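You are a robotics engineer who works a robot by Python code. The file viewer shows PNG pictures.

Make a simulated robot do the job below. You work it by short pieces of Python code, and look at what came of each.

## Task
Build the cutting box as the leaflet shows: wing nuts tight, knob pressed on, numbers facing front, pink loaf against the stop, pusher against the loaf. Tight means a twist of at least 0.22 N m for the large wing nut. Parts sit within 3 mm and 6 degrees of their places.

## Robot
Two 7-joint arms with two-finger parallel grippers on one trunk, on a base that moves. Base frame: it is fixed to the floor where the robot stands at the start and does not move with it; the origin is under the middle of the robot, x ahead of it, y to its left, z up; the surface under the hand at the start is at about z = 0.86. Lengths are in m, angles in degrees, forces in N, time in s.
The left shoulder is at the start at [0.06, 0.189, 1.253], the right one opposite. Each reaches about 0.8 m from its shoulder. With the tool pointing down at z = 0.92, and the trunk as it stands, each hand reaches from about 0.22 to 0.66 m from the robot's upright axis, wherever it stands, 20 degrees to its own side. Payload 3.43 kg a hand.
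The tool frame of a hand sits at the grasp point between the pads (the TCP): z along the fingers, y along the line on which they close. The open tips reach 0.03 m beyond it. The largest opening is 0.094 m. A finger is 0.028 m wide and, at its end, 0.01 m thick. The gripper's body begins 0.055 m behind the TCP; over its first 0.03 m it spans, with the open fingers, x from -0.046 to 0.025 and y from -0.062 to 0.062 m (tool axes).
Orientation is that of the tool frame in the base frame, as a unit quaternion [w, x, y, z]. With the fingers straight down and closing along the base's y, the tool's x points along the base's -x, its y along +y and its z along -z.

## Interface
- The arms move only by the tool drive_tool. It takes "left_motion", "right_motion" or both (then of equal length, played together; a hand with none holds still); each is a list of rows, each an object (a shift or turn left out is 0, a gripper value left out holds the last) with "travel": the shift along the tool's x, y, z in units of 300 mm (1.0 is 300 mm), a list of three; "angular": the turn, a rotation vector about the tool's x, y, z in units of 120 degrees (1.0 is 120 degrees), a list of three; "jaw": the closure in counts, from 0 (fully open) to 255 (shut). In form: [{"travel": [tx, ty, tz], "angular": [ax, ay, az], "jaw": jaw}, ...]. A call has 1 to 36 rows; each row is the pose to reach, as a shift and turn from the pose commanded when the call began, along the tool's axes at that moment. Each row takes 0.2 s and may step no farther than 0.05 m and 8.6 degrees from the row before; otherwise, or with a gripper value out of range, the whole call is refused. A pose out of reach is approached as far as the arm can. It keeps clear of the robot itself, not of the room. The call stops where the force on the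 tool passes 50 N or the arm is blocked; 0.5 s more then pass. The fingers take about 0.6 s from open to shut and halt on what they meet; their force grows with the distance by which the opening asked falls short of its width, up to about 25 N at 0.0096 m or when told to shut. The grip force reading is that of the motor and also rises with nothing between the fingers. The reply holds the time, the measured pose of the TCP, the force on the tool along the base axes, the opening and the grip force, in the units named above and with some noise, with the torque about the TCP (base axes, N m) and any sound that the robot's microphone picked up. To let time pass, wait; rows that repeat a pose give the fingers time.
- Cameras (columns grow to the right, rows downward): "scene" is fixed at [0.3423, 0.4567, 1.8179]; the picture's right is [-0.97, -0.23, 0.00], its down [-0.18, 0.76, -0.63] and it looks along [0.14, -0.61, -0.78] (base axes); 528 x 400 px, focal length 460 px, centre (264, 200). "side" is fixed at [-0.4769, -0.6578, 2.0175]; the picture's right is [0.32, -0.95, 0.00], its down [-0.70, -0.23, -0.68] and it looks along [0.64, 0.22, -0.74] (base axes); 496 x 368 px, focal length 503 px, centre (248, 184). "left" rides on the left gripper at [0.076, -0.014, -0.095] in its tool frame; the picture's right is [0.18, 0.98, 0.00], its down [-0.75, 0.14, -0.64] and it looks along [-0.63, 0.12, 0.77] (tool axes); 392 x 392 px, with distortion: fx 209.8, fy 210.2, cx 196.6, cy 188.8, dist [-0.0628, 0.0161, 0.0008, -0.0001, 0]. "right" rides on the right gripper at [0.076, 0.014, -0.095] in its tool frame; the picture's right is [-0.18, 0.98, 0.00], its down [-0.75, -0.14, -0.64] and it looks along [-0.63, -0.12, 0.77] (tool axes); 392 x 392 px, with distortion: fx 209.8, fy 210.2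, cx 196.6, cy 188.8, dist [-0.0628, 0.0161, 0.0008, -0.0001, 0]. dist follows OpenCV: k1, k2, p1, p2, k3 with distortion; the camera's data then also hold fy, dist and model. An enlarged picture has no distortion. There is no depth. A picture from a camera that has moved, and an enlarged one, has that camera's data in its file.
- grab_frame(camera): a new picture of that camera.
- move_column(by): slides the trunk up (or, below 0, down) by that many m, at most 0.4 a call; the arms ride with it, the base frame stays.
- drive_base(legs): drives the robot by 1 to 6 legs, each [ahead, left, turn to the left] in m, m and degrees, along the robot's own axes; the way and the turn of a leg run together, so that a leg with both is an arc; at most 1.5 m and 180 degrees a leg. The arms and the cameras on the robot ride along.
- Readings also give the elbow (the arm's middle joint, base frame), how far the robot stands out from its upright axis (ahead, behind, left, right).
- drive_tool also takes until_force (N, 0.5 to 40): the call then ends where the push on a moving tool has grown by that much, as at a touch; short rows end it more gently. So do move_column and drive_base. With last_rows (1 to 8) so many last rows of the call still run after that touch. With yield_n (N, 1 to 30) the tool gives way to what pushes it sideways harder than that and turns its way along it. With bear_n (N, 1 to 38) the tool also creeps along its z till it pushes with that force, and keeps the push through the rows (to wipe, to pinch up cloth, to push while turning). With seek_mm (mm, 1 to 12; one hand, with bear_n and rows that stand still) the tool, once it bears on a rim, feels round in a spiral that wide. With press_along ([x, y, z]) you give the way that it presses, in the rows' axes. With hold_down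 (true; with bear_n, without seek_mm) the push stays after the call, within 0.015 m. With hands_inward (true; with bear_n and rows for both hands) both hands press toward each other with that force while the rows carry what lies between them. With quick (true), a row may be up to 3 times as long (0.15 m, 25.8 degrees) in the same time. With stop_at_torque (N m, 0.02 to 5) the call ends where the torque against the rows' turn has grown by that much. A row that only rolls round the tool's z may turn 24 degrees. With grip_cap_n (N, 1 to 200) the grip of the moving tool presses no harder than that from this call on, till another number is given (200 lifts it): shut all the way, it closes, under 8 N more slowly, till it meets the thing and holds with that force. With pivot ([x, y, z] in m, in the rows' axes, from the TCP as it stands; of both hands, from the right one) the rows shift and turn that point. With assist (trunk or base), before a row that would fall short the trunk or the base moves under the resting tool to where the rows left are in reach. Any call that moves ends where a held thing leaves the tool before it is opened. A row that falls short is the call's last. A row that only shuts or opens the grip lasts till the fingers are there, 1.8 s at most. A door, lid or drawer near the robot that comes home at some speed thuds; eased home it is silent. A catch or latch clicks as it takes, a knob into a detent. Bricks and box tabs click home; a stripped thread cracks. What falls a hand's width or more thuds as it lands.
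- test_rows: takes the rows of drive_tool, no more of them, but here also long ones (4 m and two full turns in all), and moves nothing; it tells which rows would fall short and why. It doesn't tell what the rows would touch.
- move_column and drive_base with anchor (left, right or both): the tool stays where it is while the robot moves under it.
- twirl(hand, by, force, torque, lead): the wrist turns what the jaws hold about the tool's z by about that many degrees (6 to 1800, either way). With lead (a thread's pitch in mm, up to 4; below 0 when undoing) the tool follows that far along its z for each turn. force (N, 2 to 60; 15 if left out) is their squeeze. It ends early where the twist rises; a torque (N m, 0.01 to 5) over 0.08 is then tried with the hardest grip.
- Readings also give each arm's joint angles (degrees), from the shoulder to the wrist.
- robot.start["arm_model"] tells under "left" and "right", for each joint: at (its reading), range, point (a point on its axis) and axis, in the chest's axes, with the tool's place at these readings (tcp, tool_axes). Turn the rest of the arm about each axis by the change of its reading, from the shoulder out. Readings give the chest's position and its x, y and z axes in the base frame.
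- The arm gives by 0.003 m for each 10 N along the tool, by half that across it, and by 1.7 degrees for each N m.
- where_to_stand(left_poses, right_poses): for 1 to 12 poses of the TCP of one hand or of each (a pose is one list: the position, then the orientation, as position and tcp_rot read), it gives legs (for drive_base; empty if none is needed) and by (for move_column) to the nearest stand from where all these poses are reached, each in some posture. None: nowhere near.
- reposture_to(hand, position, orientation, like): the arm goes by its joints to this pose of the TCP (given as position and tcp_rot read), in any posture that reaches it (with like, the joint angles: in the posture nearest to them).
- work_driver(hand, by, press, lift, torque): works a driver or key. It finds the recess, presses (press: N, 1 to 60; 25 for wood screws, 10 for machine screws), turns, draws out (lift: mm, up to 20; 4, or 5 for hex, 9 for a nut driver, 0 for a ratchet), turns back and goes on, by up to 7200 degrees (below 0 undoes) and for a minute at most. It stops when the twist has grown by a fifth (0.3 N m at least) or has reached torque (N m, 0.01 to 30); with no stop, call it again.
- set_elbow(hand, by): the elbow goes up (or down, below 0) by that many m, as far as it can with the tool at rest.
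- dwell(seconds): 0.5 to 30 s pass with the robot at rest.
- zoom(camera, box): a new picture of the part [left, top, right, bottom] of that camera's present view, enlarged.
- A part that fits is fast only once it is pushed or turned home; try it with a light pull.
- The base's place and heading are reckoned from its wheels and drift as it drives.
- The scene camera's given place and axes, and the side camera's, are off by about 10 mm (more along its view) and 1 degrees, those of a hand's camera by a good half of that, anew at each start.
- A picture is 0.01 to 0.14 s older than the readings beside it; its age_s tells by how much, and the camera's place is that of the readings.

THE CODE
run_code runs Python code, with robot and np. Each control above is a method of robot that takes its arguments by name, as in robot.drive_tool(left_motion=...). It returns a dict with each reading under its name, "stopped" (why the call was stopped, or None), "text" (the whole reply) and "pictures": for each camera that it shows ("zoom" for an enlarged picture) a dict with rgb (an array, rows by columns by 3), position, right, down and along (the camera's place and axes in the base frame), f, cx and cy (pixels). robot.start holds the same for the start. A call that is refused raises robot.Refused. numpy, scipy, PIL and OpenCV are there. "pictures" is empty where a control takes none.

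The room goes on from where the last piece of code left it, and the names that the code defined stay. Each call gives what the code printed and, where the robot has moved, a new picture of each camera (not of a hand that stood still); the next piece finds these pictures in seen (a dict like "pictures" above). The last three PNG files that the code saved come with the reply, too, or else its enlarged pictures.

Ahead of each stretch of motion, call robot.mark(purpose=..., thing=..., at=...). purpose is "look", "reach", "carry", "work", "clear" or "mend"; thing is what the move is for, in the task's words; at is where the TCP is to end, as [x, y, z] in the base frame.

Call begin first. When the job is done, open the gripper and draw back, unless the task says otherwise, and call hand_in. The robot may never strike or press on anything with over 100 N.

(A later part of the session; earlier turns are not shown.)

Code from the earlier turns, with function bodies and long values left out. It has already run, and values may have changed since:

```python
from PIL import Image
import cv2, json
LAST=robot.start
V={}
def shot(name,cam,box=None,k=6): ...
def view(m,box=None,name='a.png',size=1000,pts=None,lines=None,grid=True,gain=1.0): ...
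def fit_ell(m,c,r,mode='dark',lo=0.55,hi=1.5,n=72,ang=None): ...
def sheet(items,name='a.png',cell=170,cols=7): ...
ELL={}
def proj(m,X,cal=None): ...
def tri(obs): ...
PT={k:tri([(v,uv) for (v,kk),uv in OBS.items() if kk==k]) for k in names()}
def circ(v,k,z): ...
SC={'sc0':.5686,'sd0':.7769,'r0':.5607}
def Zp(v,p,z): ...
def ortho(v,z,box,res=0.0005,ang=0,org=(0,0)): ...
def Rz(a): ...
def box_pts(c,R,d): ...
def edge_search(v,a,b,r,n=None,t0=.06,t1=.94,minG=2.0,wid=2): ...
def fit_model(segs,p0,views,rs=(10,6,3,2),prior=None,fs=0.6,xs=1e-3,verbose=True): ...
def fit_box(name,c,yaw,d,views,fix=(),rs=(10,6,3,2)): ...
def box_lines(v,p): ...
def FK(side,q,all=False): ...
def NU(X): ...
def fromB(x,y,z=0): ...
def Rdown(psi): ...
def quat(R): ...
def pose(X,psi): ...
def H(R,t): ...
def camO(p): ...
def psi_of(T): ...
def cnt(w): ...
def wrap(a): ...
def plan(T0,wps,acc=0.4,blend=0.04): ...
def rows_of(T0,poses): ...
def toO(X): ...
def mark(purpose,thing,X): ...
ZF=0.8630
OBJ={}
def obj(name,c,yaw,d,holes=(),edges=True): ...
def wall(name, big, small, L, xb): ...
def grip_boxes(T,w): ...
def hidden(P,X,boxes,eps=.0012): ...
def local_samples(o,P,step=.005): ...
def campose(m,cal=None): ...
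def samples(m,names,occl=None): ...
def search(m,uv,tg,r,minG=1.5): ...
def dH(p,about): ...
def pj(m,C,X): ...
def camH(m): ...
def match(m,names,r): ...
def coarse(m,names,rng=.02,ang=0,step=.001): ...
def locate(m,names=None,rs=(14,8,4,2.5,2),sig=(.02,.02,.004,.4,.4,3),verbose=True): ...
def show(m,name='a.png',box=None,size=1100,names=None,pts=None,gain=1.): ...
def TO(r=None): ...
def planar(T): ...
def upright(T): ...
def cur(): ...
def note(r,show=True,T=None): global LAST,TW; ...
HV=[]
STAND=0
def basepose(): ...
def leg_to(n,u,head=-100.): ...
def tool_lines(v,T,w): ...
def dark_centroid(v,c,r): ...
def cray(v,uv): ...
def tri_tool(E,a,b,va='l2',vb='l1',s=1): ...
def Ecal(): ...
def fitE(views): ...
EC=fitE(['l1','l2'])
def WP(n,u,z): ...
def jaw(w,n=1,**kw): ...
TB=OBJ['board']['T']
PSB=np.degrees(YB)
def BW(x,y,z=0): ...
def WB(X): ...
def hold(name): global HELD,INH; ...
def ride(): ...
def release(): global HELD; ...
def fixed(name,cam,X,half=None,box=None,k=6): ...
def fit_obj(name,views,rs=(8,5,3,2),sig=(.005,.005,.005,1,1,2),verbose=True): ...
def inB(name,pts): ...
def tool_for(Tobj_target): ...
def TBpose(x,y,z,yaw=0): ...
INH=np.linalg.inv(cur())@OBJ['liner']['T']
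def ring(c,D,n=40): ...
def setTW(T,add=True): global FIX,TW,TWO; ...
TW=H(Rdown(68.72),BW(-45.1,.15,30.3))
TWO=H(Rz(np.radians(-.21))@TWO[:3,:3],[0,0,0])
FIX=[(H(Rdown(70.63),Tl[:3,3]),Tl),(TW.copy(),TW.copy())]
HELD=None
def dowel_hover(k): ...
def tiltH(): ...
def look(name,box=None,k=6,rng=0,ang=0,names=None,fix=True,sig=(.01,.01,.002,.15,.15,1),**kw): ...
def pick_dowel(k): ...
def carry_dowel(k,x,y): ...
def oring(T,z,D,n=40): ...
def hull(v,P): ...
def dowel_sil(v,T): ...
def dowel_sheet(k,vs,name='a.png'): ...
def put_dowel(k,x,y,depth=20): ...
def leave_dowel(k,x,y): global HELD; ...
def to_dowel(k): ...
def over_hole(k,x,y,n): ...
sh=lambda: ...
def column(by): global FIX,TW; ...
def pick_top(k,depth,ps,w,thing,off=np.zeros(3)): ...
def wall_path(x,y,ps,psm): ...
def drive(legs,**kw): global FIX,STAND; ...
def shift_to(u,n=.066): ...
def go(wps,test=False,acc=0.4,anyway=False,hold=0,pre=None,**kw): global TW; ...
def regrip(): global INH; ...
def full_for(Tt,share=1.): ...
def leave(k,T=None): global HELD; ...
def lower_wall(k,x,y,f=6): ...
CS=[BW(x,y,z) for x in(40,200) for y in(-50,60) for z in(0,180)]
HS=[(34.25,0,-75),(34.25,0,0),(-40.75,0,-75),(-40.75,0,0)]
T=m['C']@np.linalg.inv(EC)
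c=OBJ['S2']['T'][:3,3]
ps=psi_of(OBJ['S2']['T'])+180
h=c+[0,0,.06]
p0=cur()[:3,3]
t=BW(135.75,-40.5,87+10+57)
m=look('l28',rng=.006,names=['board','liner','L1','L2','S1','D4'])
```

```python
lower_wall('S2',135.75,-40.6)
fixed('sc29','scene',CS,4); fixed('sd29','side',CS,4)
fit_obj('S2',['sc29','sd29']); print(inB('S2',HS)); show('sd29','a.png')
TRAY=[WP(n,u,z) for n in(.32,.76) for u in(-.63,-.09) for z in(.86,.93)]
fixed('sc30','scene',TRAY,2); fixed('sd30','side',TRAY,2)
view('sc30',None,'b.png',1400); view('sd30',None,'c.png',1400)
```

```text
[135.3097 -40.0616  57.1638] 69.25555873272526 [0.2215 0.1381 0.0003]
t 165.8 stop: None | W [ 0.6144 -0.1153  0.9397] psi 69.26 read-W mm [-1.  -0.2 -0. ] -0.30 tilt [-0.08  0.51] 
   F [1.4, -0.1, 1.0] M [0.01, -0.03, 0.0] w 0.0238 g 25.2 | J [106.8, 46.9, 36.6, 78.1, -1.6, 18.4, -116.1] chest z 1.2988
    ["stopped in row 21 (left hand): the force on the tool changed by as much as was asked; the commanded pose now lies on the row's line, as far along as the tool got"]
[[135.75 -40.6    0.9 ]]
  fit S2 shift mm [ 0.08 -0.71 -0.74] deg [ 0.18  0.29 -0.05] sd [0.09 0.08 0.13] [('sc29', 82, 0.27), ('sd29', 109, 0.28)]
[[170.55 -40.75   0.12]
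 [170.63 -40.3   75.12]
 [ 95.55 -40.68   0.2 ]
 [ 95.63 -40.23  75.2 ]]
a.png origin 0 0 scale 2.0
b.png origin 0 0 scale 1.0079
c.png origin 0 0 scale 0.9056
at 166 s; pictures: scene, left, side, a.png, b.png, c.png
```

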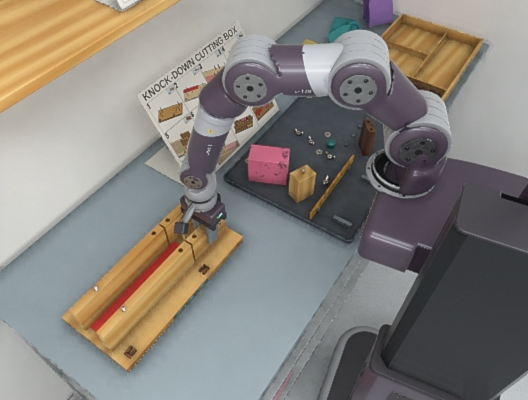

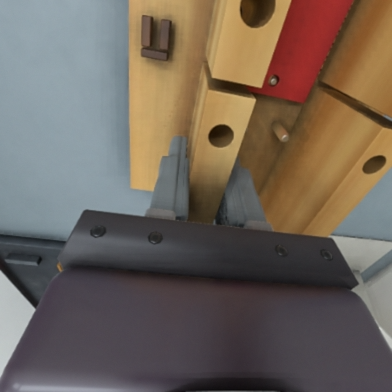

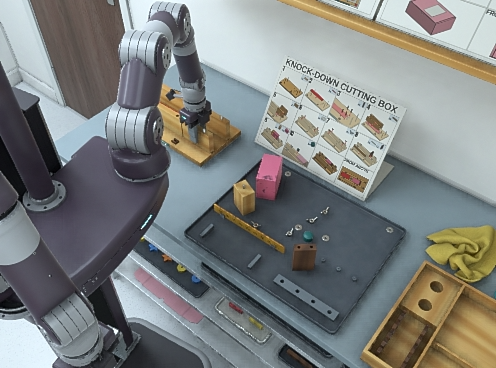

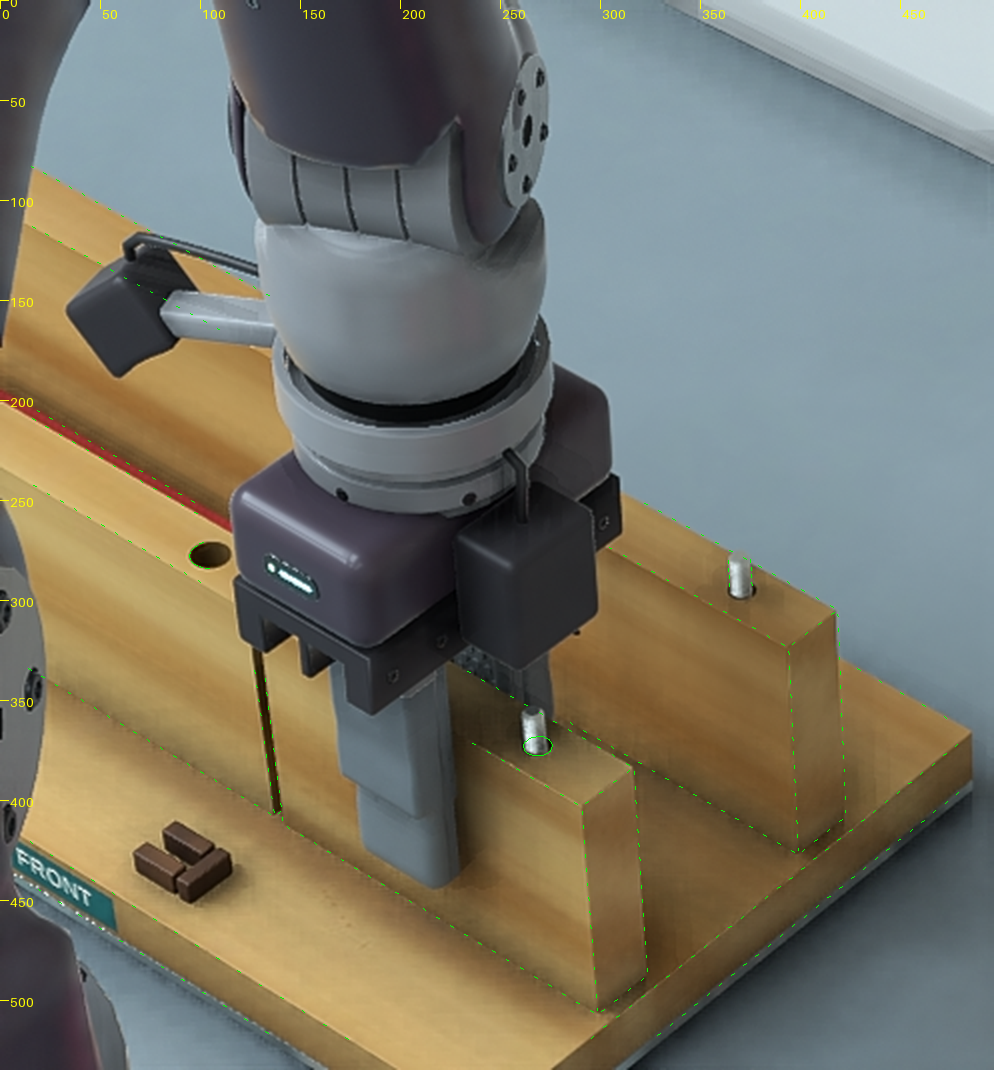

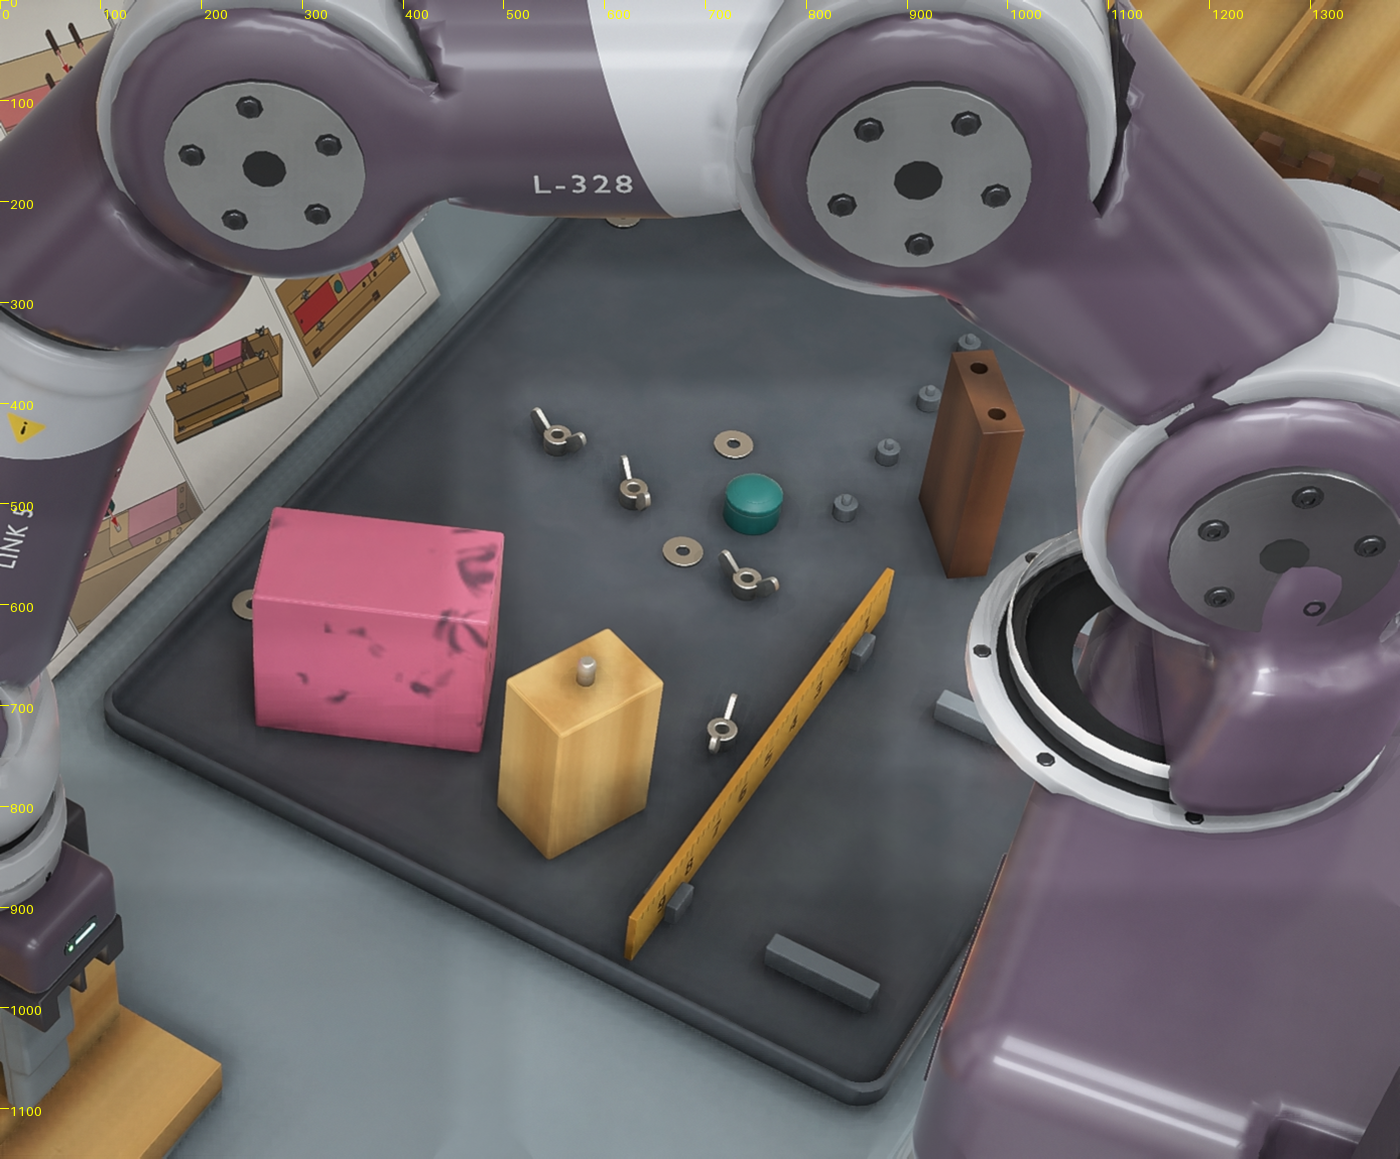

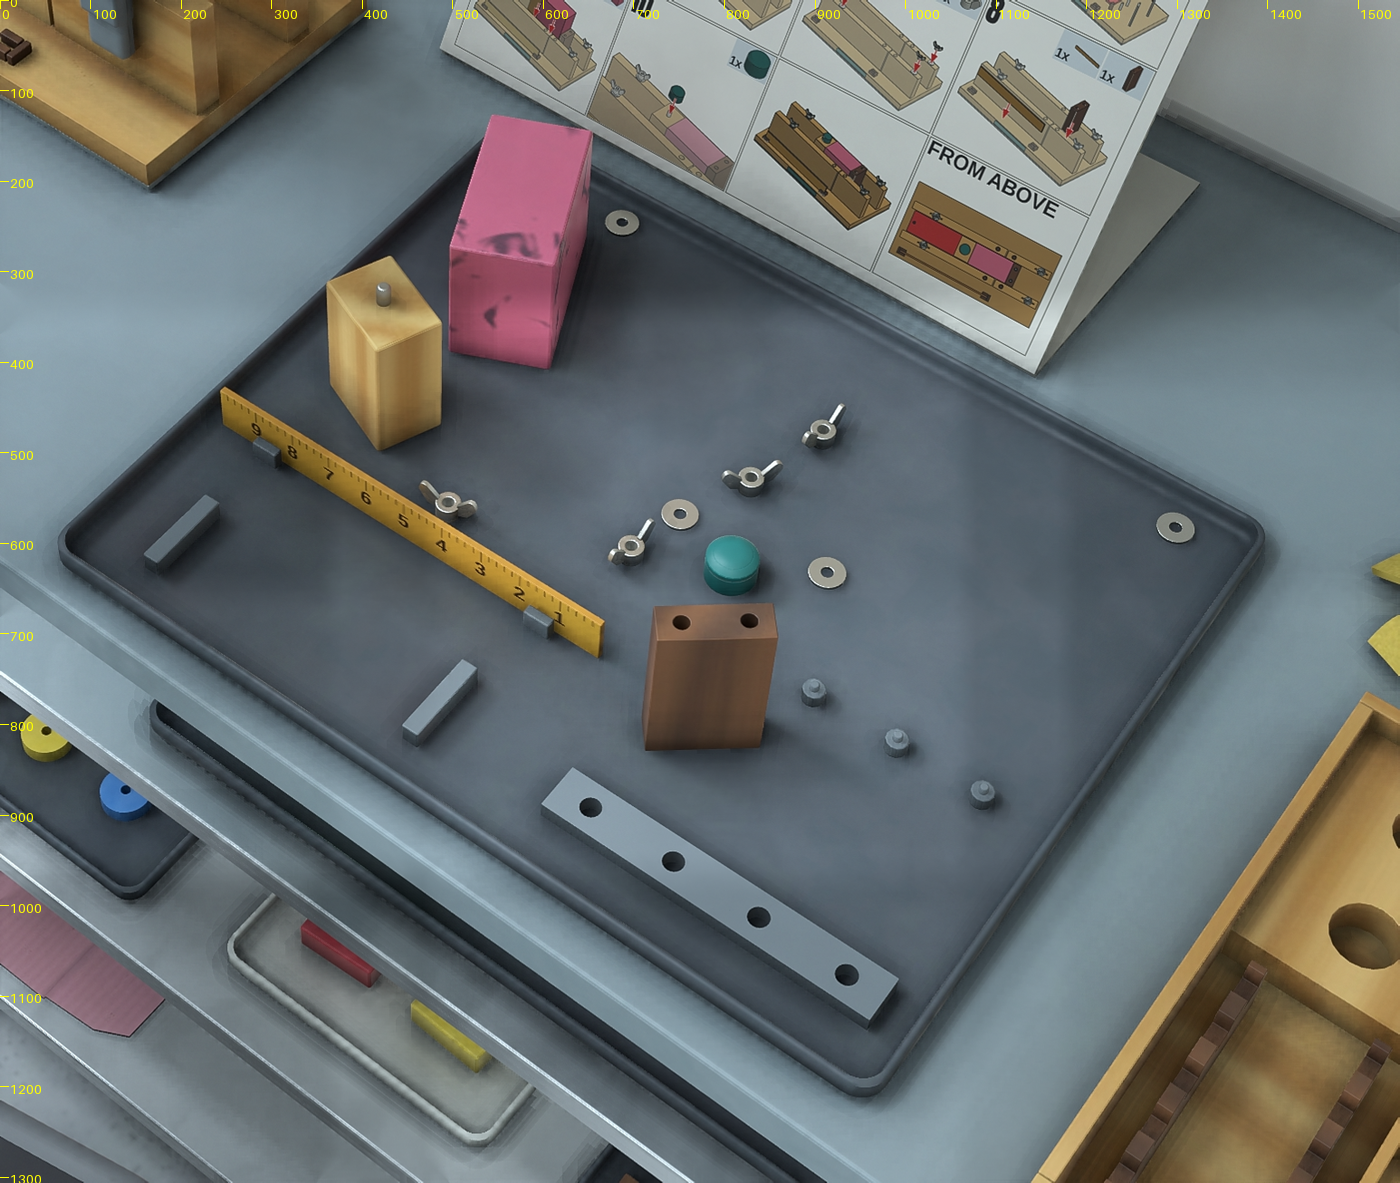

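```python
it=[]
for k in ['N1','N2','N3','N4']:
    for v in (['sd30','sc30','l17','l24'] if k!='N4' else ['sd30','sc30','l2','l6']) if k!='N3' else ['sd30','sc30','l20','l24']:
        P,R=campose(v); h=.024*V[v]['f']/((PT[k]-P)@R[:,2]); it.append((v,f'{v} {k} {h:.1f}',proj(v,PT[k]),h,[proj(v,ring(PT[k],.013)),proj(v,ring([*PT[k][:2],ZF],.013))]))
sheet(it,'a.png',340,4); NS=it
```

```text
at 166 s; pictures: a.png
```

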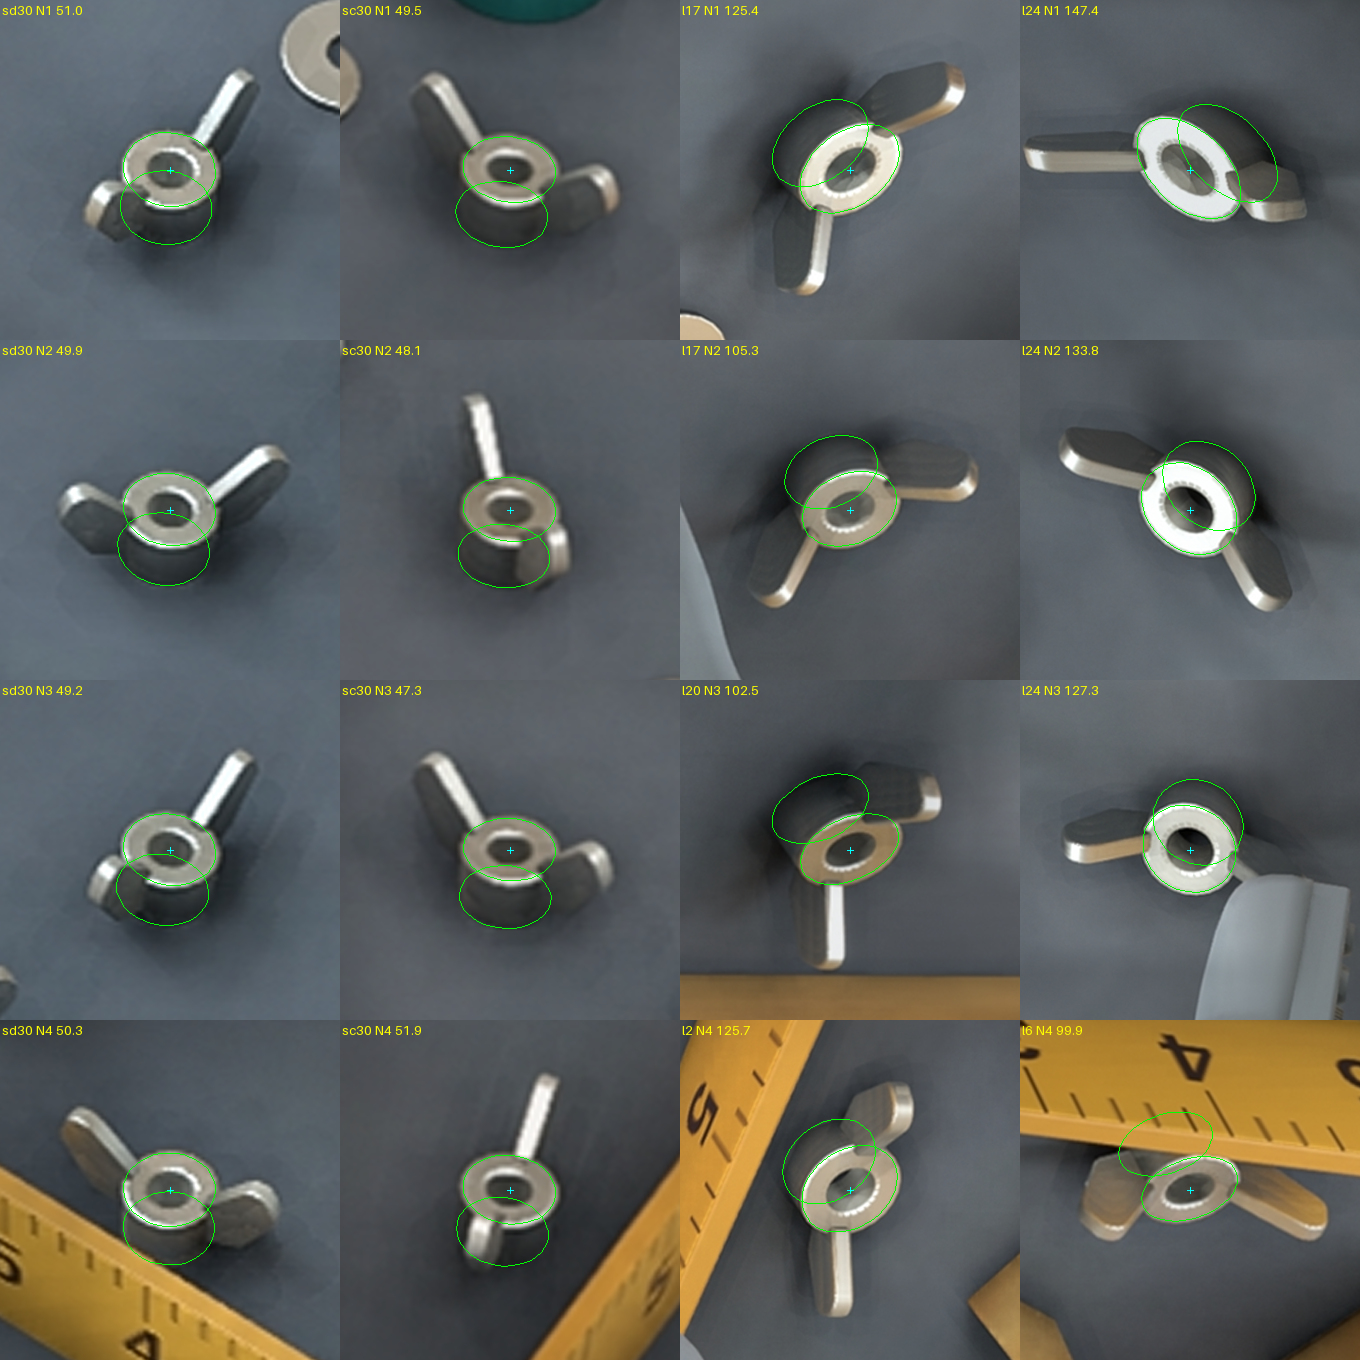

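```python
def cellpt(i,xy,cell=340,cols=4):
    v,lab,c,h,L=NS[i]; s=cell/(2*h); return v,np.array(c)+(np.array(xy)-[(i%cols)*cell+cell/2,(i//cols)*cell+cell/2])/s
TIP={'N1':([(0,(240,76)),(1,(432,80)),(2,(810,283)),(3,(1290,213))],[(0,(100,192)),(1,(603,176)),(2,(955,92)),(3,(1037,160))]),
'N2':([(4,(272,452)),(5,(477,402)),(6,(778,598)),(7,(1268,603))],[(4,(76,492)),(5,(557,533)),(6,(967,488)),(7,(1070,458))]),
'N3':([(8,(240,757)),(9,(432,760)),(10,(833,958))],[(8,(106,867)),(9,(597,850)),(10,(933,805)),(11,(1075,853))]),
'N4':([(12,(80,1114)),(13,(547,1081)),(14,(900,1105)),(15,(1318,1230))],[(12,(260,1190)),(13,(482,1230)),(14,(842,1305)),(15,(1110,1232))])}
TIP['N4']=([(12,(80,1114)),(13,(482,1230)),(14,(900,1105)),(15,(1318,1230))],[(12,(260,1190)),(13,(547,1081)),(14,(842,1305)),(15,(1110,1232))])
NY={}
for k,(a,b) in TIP.items():
    A=tri([cellpt(*x) for x in a]); B=tri([cellpt(*x) for x in b]); d=A-B; NY[k]=np.degrees(np.arctan2(d[1],d[0]))
    print(k,'yaw %.1f'%NY[k],'span %.1f'%(np.linalg.norm(d)*1000),'h',(A[2]-ZF)*1000,(B[2]-ZF)*1000,'mid off',((A+B)/2-PT[k])[:2]*1000,[round(float(np.linalg.norm(proj(cellpt(*x)[0],A)-cellpt(*x)[1])),1) for x in a])
im=ortho('sd30',ZF+.002,[.30,-.64,.78,-.08],.0004,-20)
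Image.fromarray(im).save('a.png')
SC['sd30']=.9056; SC['sc30']=1.0079
print('back rim inner',[NU(Zp('sd30',p,ZF)) for p in[(700,238),(1000,413),(1200,520)]],'top',[NU(Zp('sd30',p,.871)) for p in[(700,222),(1000,397),(1200,500)]])
print('right rim inner',[NU(Zp('sd30',p,ZF)) for p in[(1222,580),(1000,895)]])
o=OBJ['loaf']; print('loaf',[NU(x) for x in box_pts(o['T'][:3,3],o['T'][:3,:3],o['d'])[1::2]])
o=OBJ['pusher']; print('pusher',[NU(x) for x in box_pts(o['T'][:3,3],o['T'][:3,:3],o['d'])[1::2]])
o=OBJ['ruler']; print('ruler',[NU(x) for x in box_pts(o['T'][:3,3],o['T'][:3,:3],o['d'])[1::2]])
view('l24',[1400,0,2000,1100],'b.png',1100); view('l27',[1300,900,2100,1450],'c.png',1200)
```

```text
N1 yaw -26.4 span 29.7 h 16.26830914102484 17.298463232404913 mid off [ 0.2463 -0.0396] [1.4, 1.7, 6.2, 12.5]
N2 yaw -56.8 span 29.0 h 17.187886000537777 17.637050524179188 mid off [-0.0521  0.1322] [0.5, 0.6, 2.1, 3.6]
N3 yaw -26.8 span 28.9 h 17.14381001842924 17.663498081981533 mid off [-0.1702  0.3221] [0.4, 0.9, 2.7]
N4 yaw 80.5 span 29.2 h 16.375449267451494 17.092181015814447 mid off [0.2981 0.4572] [1.4, 0.6, 2.8, 0.6]
back rim inner [array([ 0.7249, -0.2386]), array([ 0.719 , -0.4409]), array([ 0.7212, -0.5606])] top [array([ 0.7287, -0.2352]), array([ 0.7223, -0.4375]), array([ 0.7265, -0.5559])]
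right rim inner [array([ 0.6933, -0.5879]), array([ 0.4622, -0.5918])]
loaf [array([ 0.5897, -0.2314]), array([ 0.5651, -0.1789]), array([ 0.6845, -0.187 ]), array([ 0.6599, -0.1345])]
pusher [array([ 0.5221, -0.2078]), array([ 0.4859, -0.1933]), array([ 0.5425, -0.1569]), array([ 0.5063, -0.1424])]
ruler [array([ 0.4482, -0.1149]), array([ 0.4522, -0.1149]), array([ 0.4519, -0.3645]), array([ 0.4559, -0.3644])]
b.png origin 1400 0 scale 1.0
c.png origin 1300 900 scale 1.5
at 166 s; pictures: a.png, b.png, c.png
```

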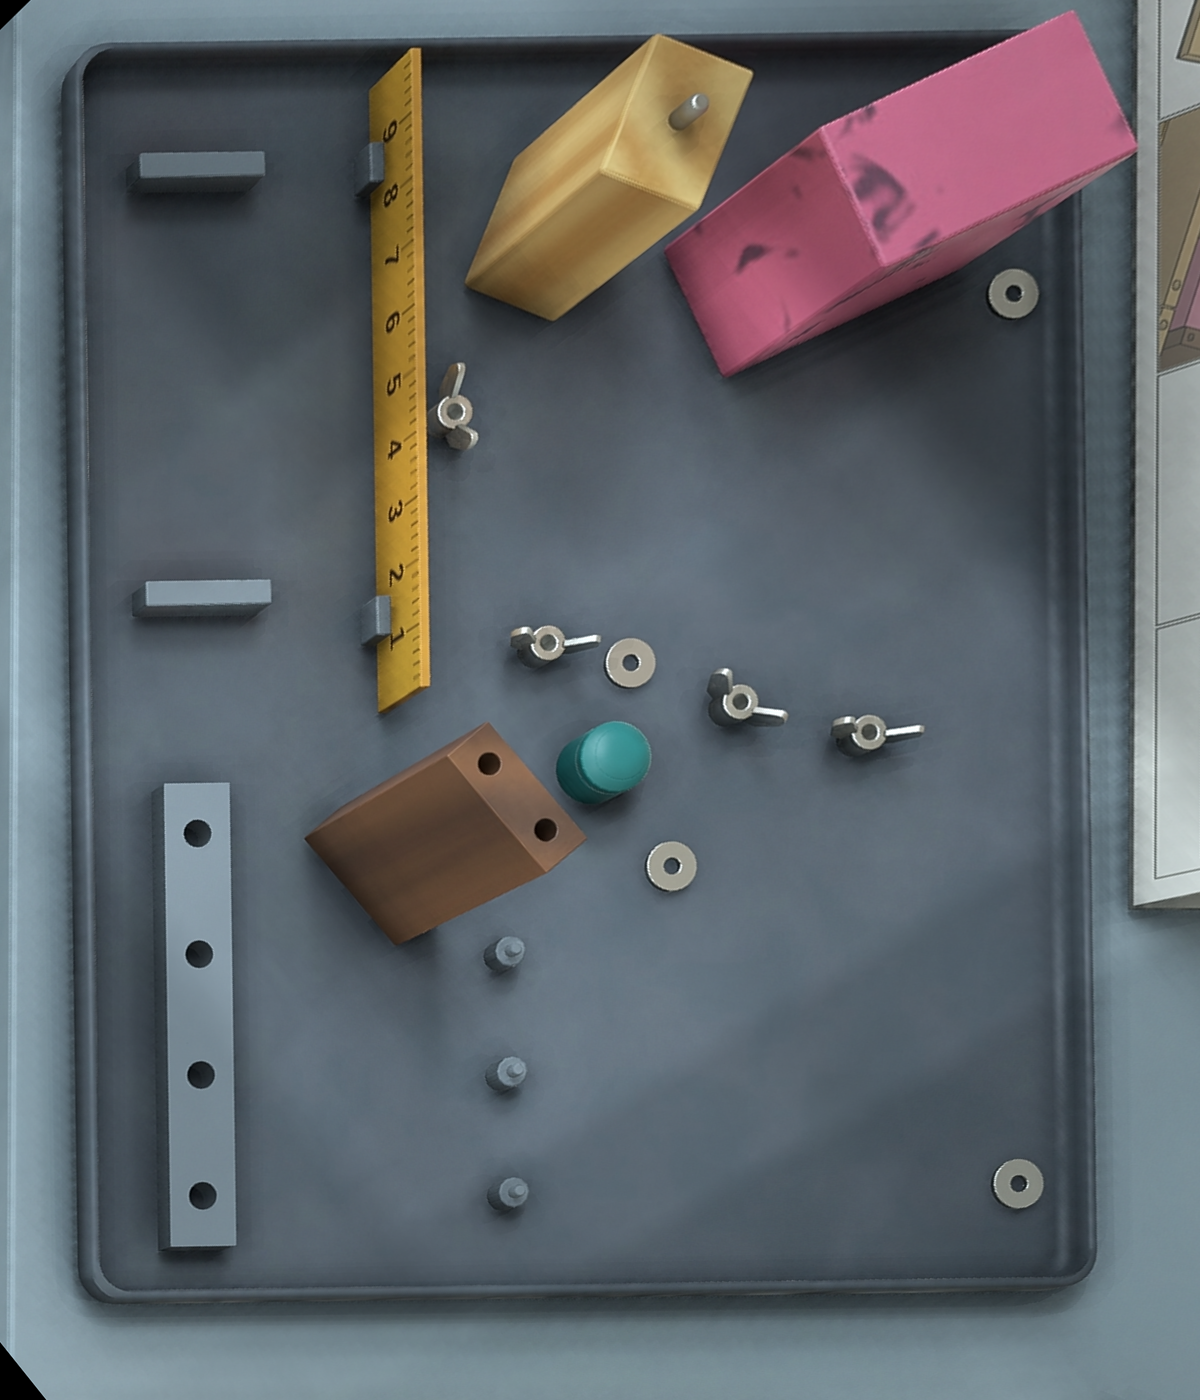

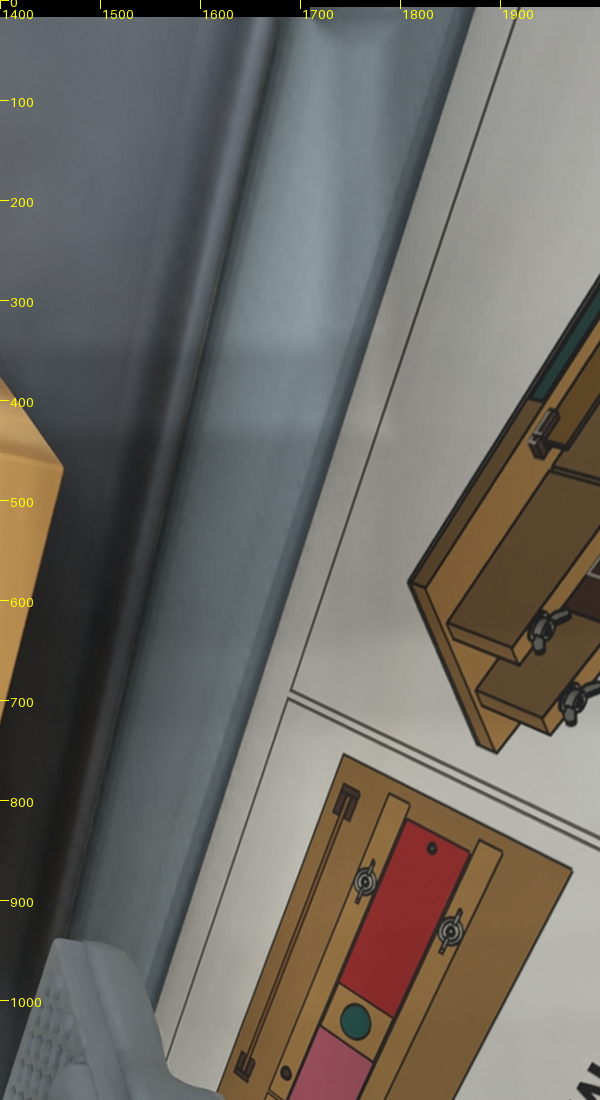

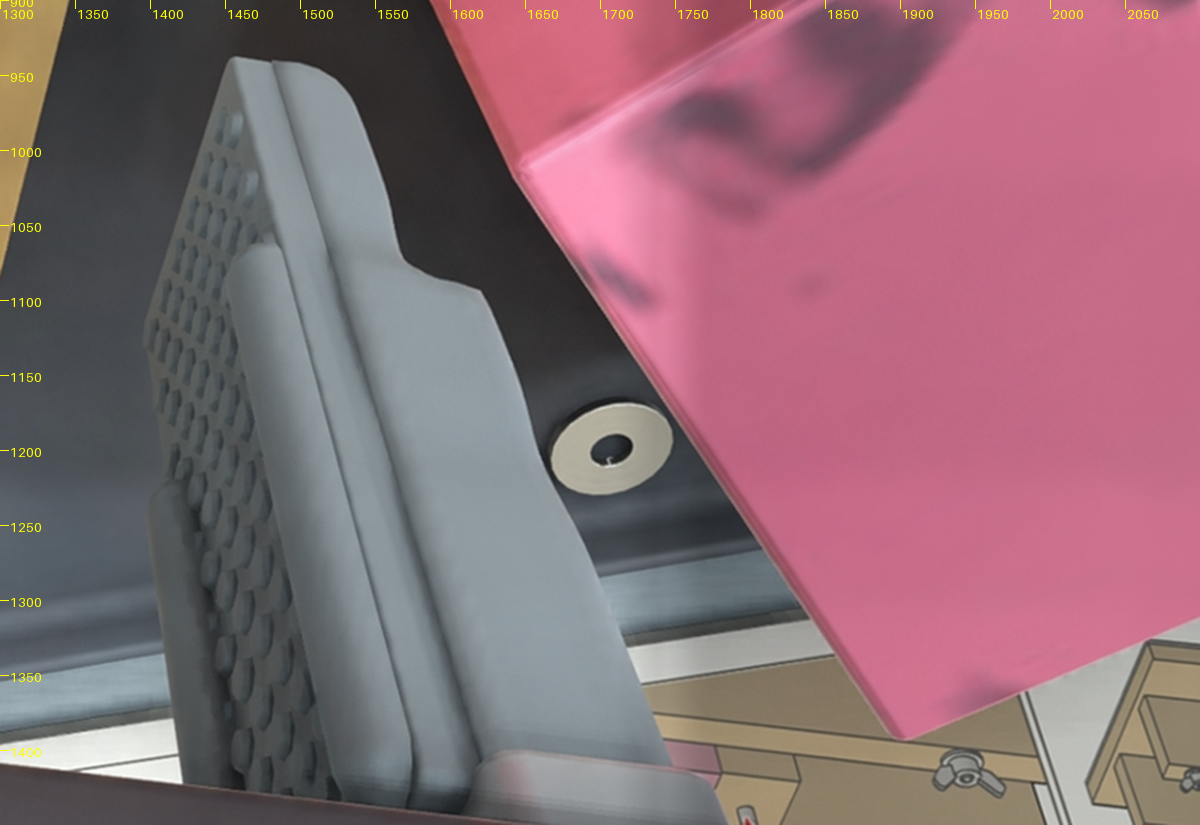

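```python
leave('S2',TBpose(136.3,-40.6,75)); OBJ['D4']['cyl']=[]; OBJ['S2']['holes']=[h for h in OBJ['S2']['holes'] if h[2]>.01]
OBJ['board']['cyl']=[c for c in OBJ['board']['cyl'] if not(c[0]>.15 and c[1]<0)]+[(.17,-.0405,.077,.085,.006)]
for v,k in(('l27','W2'),('l17','W2'),('l24','W2'),('l20','W1')):
    c=proj(v,PT[k]); r=.0033*V[v]['f']/((PT[k]-campose(v)[0])@campose(v)[1][:,2]); e,q=fit_ell(v,c,r); ELL[(v,k+'h')]=e; print(v,k,circ(v,k+'h',PT[k][2])[2]*2000,q)
for k in('N1','N2','N3','N4'): obj(k,PT[k],np.radians(NY[k]),[.008,.008,.009],[(0,0,.0065)],edges=False)
for k in('W1','W2','W3','W4'):
    OBJ[k]['holes']=[(0,0,.0198),(0,0,.0066)]; OBJ[k]['d']=np.array([.012,.012,.0015])
    fit_obj(k,['sd30']+(['sc30'] if k in('W1','W2') else ['sc1'] if k=='W3' else ['l27']),rs=(3,2),sig=(.002,.002,1e-5,1e-3,1e-3,1e-3))
PSW=160.
def to_washer(k,off=np.zeros(3),tilt=np.zeros(3),pre=[.036,.036],via=None,hov=.035,ps=PSW):
    p0=cur()[:3,3]; c=OBJ[k]['T'][:3,3]+off; h=np.r_[c[:2],ZF+.03+hov]; mark('reach','washer',np.r_[c[:2],ZF+.03])
    w=[dict(p=np.r_[p0[:2],1.02],w=pre[-1],v=.8,b=.015)] if pre else []
    if via is not None: w+=[dict(p=via,b=.12,psi=cur_mid(ps),w=.028)]
    go(w+[dict(p=np.r_[h[:2],1.01],psi=ps,b=.03,w=.028,tilt=tilt),dict(p=h,psi=ps,tilt=tilt,v=.7)],pre=pre)
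def cur_mid(ps): a=psi_of(cur()); return a+wrap(ps-a)*.6
to_washer('W1')
m=look('l31'); show('l31','a.png',size=1300)
```

```text
l27 W2 6.855527630201529 0.04181257278956003
l17 W2 6.8204980666459205 0.07395369253808876
l24 W2 6.99219148062453 0.13589477876106132
l20 W1 6.827715134280088 0.08385977492226954
  fit W1 shift mm [0.12 0.06 0.  ] deg [-0.  0.  0.] sd [0.06 0.06 0.01] [('sd30', 40, 0.02), ('sc30', 40, 0.24)]
  fit W2 shift mm [ 0.08 -0.06  0.  ] deg [-0.  0. -0.] sd [0.06 0.06 0.01] [('sd30', 40, 0.01), ('sc30', 40, 0.24)]
  fit W3 shift mm [ 0.28 -0.02  0.  ] deg [-0. -0. -0.] sd [0.07 0.07 0.01] [('sd30', 40, 0.12), ('sc1', 40, 0.28)]
  fit W4 shift mm [ 0.19  0.11 -0.  ] deg [-0.  0. -0.] sd [0.08 0.07 0.01] [('sd30', 40, 0.23), ('l27', 18, 0.27)]
t 171.1 stop: None | W [ 0.3885 -0.5949  0.928 ] psi 160.00 read-W mm [-1.7  0.5 -1.9] -0.01 tilt [0.07 0.45] 
   F [-0.1, 0.3, -0.8] M [-0.01, 0.03, 0.0] w 0.0279 g 0.1 | J [31.3, 60.1, 27.8, 62.3, -0.3, 30.1, 49.1] chest z 1.2987
  locate l31 n 98 med 1.00 in 0.50 shift mm [-2.4   1.17  0.22] deg [-0.07  0.05 -0.82] sd mm [0.34 0.31 0.2 ] {'loaf': (25, 1.17), 'W1': (40, 0.86), 'W2': (17, 1.0), 'N1': (8, 0.74), 'N2': (8, 1.28)}
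  tool [ 0.3859 -0.595   0.9282] psi 159.16 tilt [0.03 0.39] | vs expected mm [-2.62 -0.11  0.17] -0.84
a.png origin 0 0 scale 0.521
at 171 s; pictures: scene, left, side, a.png
```

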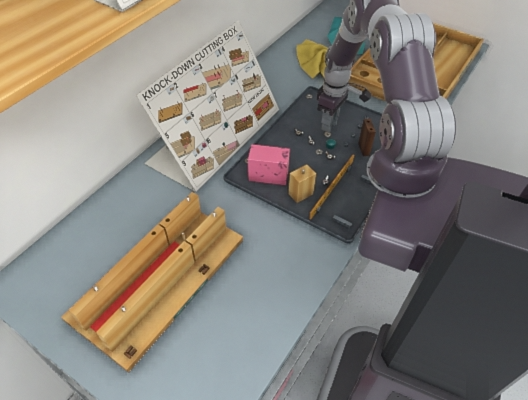

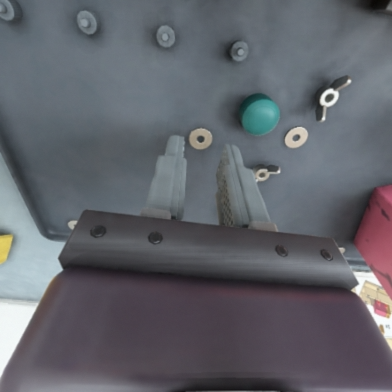

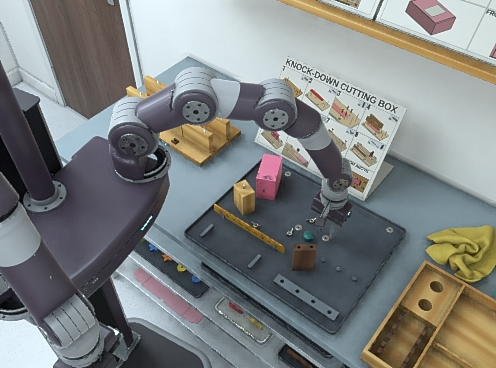

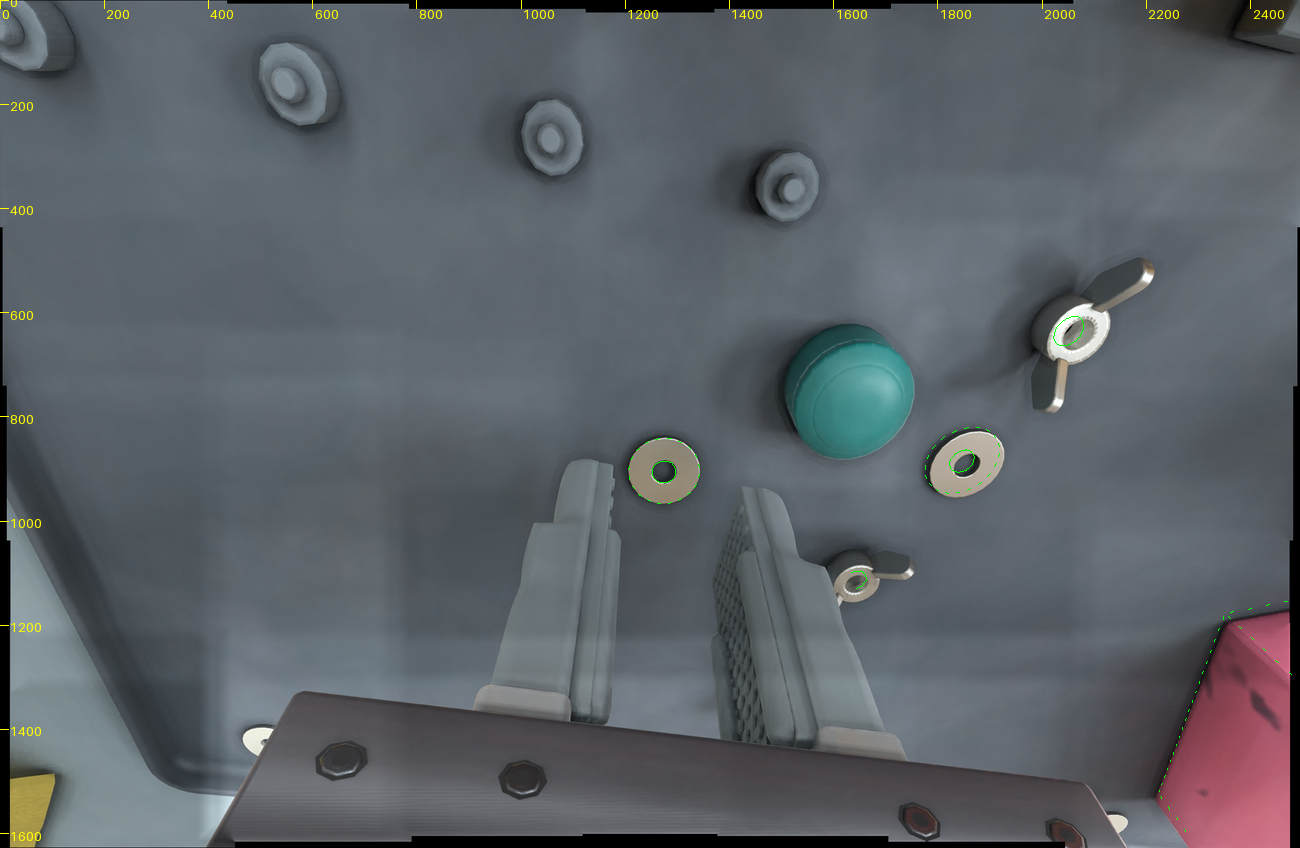

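```python
def undo(m):
    global TW,FIX,TWO
    D=m['TW0']@np.linalg.inv(TW); FIX=[(D@a,b) for a,b in FIX[:-1]]; TW=m['TW0'].copy(); TWO=D@TWO; m['C']=tiltH()@EC
def coarse(m,names,rng=.02,ang=0,step=.001,zs=(0,)):
    S=samples(m,names); X=np.concatenate([x@OBJ[k]['T'][:3,:3].T+OBJ[k]['T'][:3,3] for k,x,u,w in S]); U=np.concatenate([u@OBJ[k]['T'][:3,:3].T for k,x,u,w in S])
    g=cv2.GaussianBlur(cv2.resize(m['rgb'],None,fx=.5,fy=.5,interpolation=cv2.INTER_AREA).astype(np.float32),(0,0),1.2)
    gx=cv2.Sobel(g,-1,1,0)/8; gy=cv2.Sobel(g,-1,0,1)/8; mag=np.sqrt((gx**2+gy**2).sum(-1)); sc=np.minimum(mag,4)/(mag+1e-3)/(mag+1e-3)
    Jxx,Jxy,Jyy=[cv2.GaussianBlur(a.sum(-1)*sc,(0,0),1.5) for a in(gx*gx,gx*gy,gy*gy)]
    C=camH(m); uv=pj(m,C,X); tg=pj(m,C,X+1e-4*U)-uv; tg/=np.linalg.norm(tg,axis=1,keepdims=True); nx,ny=-tg[:,1],tg[:,0]; best=(-1,None); ab=X.mean(0)
    ds=np.arange(-rng,rng+1e-6,step); DD=np.array([[a,b,z] for a in ds for b in ds for z in zs])
    for a in np.radians(np.arange(-ang,ang+.01,.4)):
        C1=dH(np.array([0,0,0,0,0,a]),ab)@C; x=((X-C1[:3,3])@C1[:3,:3])[None]-(DD@C1[:3,:3])[:,None]; q=((x[...,:2]/x[...,2:]*m['f']+[m['cx'],m['cy']])/2).astype(int)
        i=np.clip(q[...,1],0,g.shape[0]-1); j=np.clip(q[...,0],0,g.shape[1]-1); s=np.mean((Jxx[i,j]-Jyy[i,j])*(nx*nx-ny*ny)+4*Jxy[i,j]*nx*ny,1); k=s.argmax()
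        if s[k]>best[0]: best=(s[k],H(np.eye(3),DD[k])@C1,(*DD[k],np.degrees(a)))
    m['C']=best[1]; print('  coarse',round(best[0],2),np.round(best[2],4))
def relook(m,rng=.004,ang=.4,names=None,fix=True,sig=(.01,.01,.002,.15,.15,.4),rs=(5,3,2.5,2)):
    nm=names or [k for k in OBJ if not OBJ[k].get('skip')]
    coarse(m,nm,rng,ang,max(.0005,rng/12),zs=np.arange(-.004,.0041,.001))
    locate(m,nm,sig=sig,rs=rs); T=m['C']@np.linalg.inv(EC); m['T']=T
    print('  tool',T[:3,3],'psi %.2f'%psi_of(T),'tilt',np.degrees(T[:2,2]).round(2),'| vs expected mm',((T[:3,3]-cur()[:3,3])*1000).round(2),'%.2f'%wrap(psi_of(T)-psi_of(cur())))
    if fix: setTW(T)
    if HELD: OBJ[HELD]['T']=T@INH
    return m
def look(name,box=None,k=6,**kw):
    m=shot(name,'left',box or [0,0,392,255],k); m['TW0']=cur(); m['C']=tiltH()@EC; m['TO']=TO(); m['J']=LAST['left_joint angles']; m['stand']=STAND; HV.append(name)
    return relook(m,**kw)
for k in('W1','W2','W3','W4'): OBJ[k]['holes']=[(0,0,.0198),(0,0,.0068)]
for k in('N1','N2','N3','N4'): OBJ[k]['holes']=[(0,0,.0065)]
m=V['l31']; undo(m); relook(m); show('l31','a.png',[1000,450,2450,1550],1300)
```

```text
coarse 3.38 [-0.001  -0.0005 -0.003   0.    ]
  locate l31 n 140 med 0.46 in 0.81 shift mm [-0.14 -0.24 -0.41] deg [-0.01 -0.1   0.18] sd mm [0.26 0.24 0.15] {'loaf': (30, 0.21), 'W1': (40, 0.46), 'W2': (40, 0.56), 'N1': (19, 0.67), 'N2': (11, 0.61)}
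  tool [ 0.3876 -0.5954  0.9247] psi 160.17 tilt [0.17 0.44] | vs expected mm [-0.93 -0.5  -3.26] 0.17
a.png origin 1000 450 scale 0.8966
at 171 s; pictures: a.png
```

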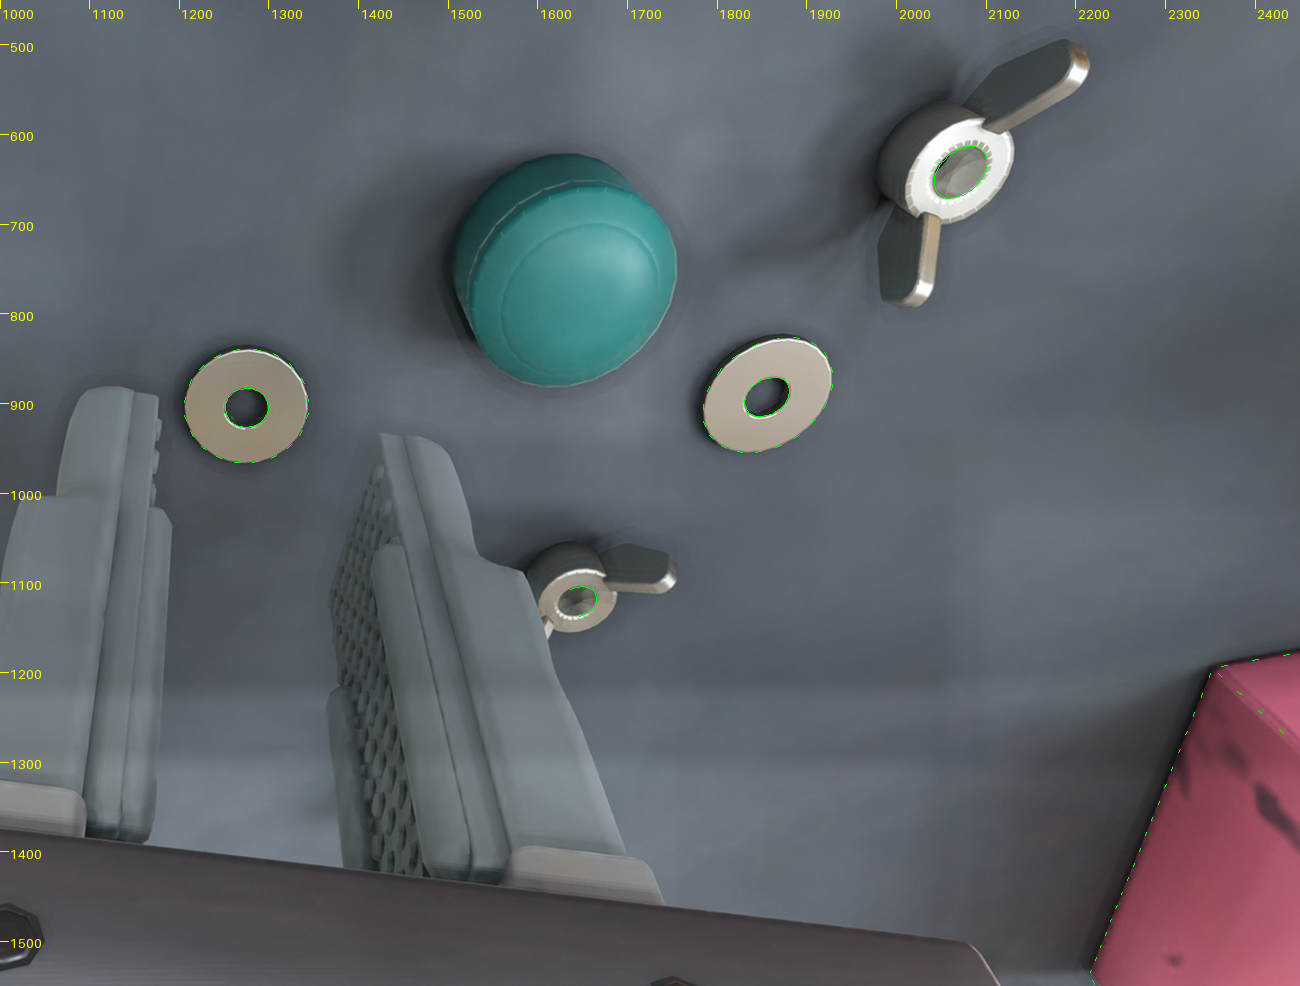

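```python
def touch_washer(k,off=np.zeros(3),tilt=np.zeros(3),ps=PSW,dz=0):
    c=OBJ[k]['T'][:3,3]+off; g=np.r_[c[:2],ZF+.03+dz]
    return go([dict(p=g+[0,0,.012],psi=ps,tilt=tilt,b=.003,v=.11),dict(p=g+[0,0,.002],psi=ps,tilt=tilt,b=.001,v=.11),dict(p=g+[0,0,-.0015],psi=ps,tilt=tilt,v=.025)],until_force=2.5)
touch_washer('W1')
m=look('l32',fix=False); print('tips over floor',(m['T'][2,3]-.03-ZF)*1000,'washer in tool',(np.linalg.inv(m['T'])@OBJ['W1']['T'])[:3,3]*1000)
show('l32','a.png',[900,700,1700,1300],1100)
```

```text
t 173.6 stop: None | W [ 0.3885 -0.5949  0.8939] psi 160.00 read-W mm [ 1.   0.3 -0. ] -0.02 tilt [0.07 0.45] 
   F [-0.9, -0.5, 0.3] M [0.0, -0.02, -0.04] w 0.0279 g 0.0 | J [31.5, 65.7, 27.2, 58.5, -0.3, 28.9, 48.9] chest z 1.2987
    ["stopped in row 9 (left hand): the force on the tool changed by as much as was asked; the commanded pose now lies on the row's line, as far along as the tool got"]
  coarse 3.49 [0.     0.0005 0.001  0.    ]
  locate l32 n 121 med 0.50 in 0.81 shift mm [ 0.07 -0.13 -0.93] deg [ 0.04 -0.1   0.16] sd mm [0.24 0.21 0.11] {'loaf': (15, 0.23), 'W1': (40, 0.58), 'W2': (40, 0.53), 'N1': (16, 1.13), 'N2': (10, 0.5)}
  tool [ 0.3888 -0.5942  0.8941] psi 160.15 tilt [0.17 0.49] | vs expected mm [0.28 0.67 0.2 ] 0.15
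tips over floor 1.1416422580272645 washer in tool [ 0.0274 -0.9897 29.2363]
a.png origin 900 700 scale 1.375
at 174 s; pictures: scene, left, side, a.png
```

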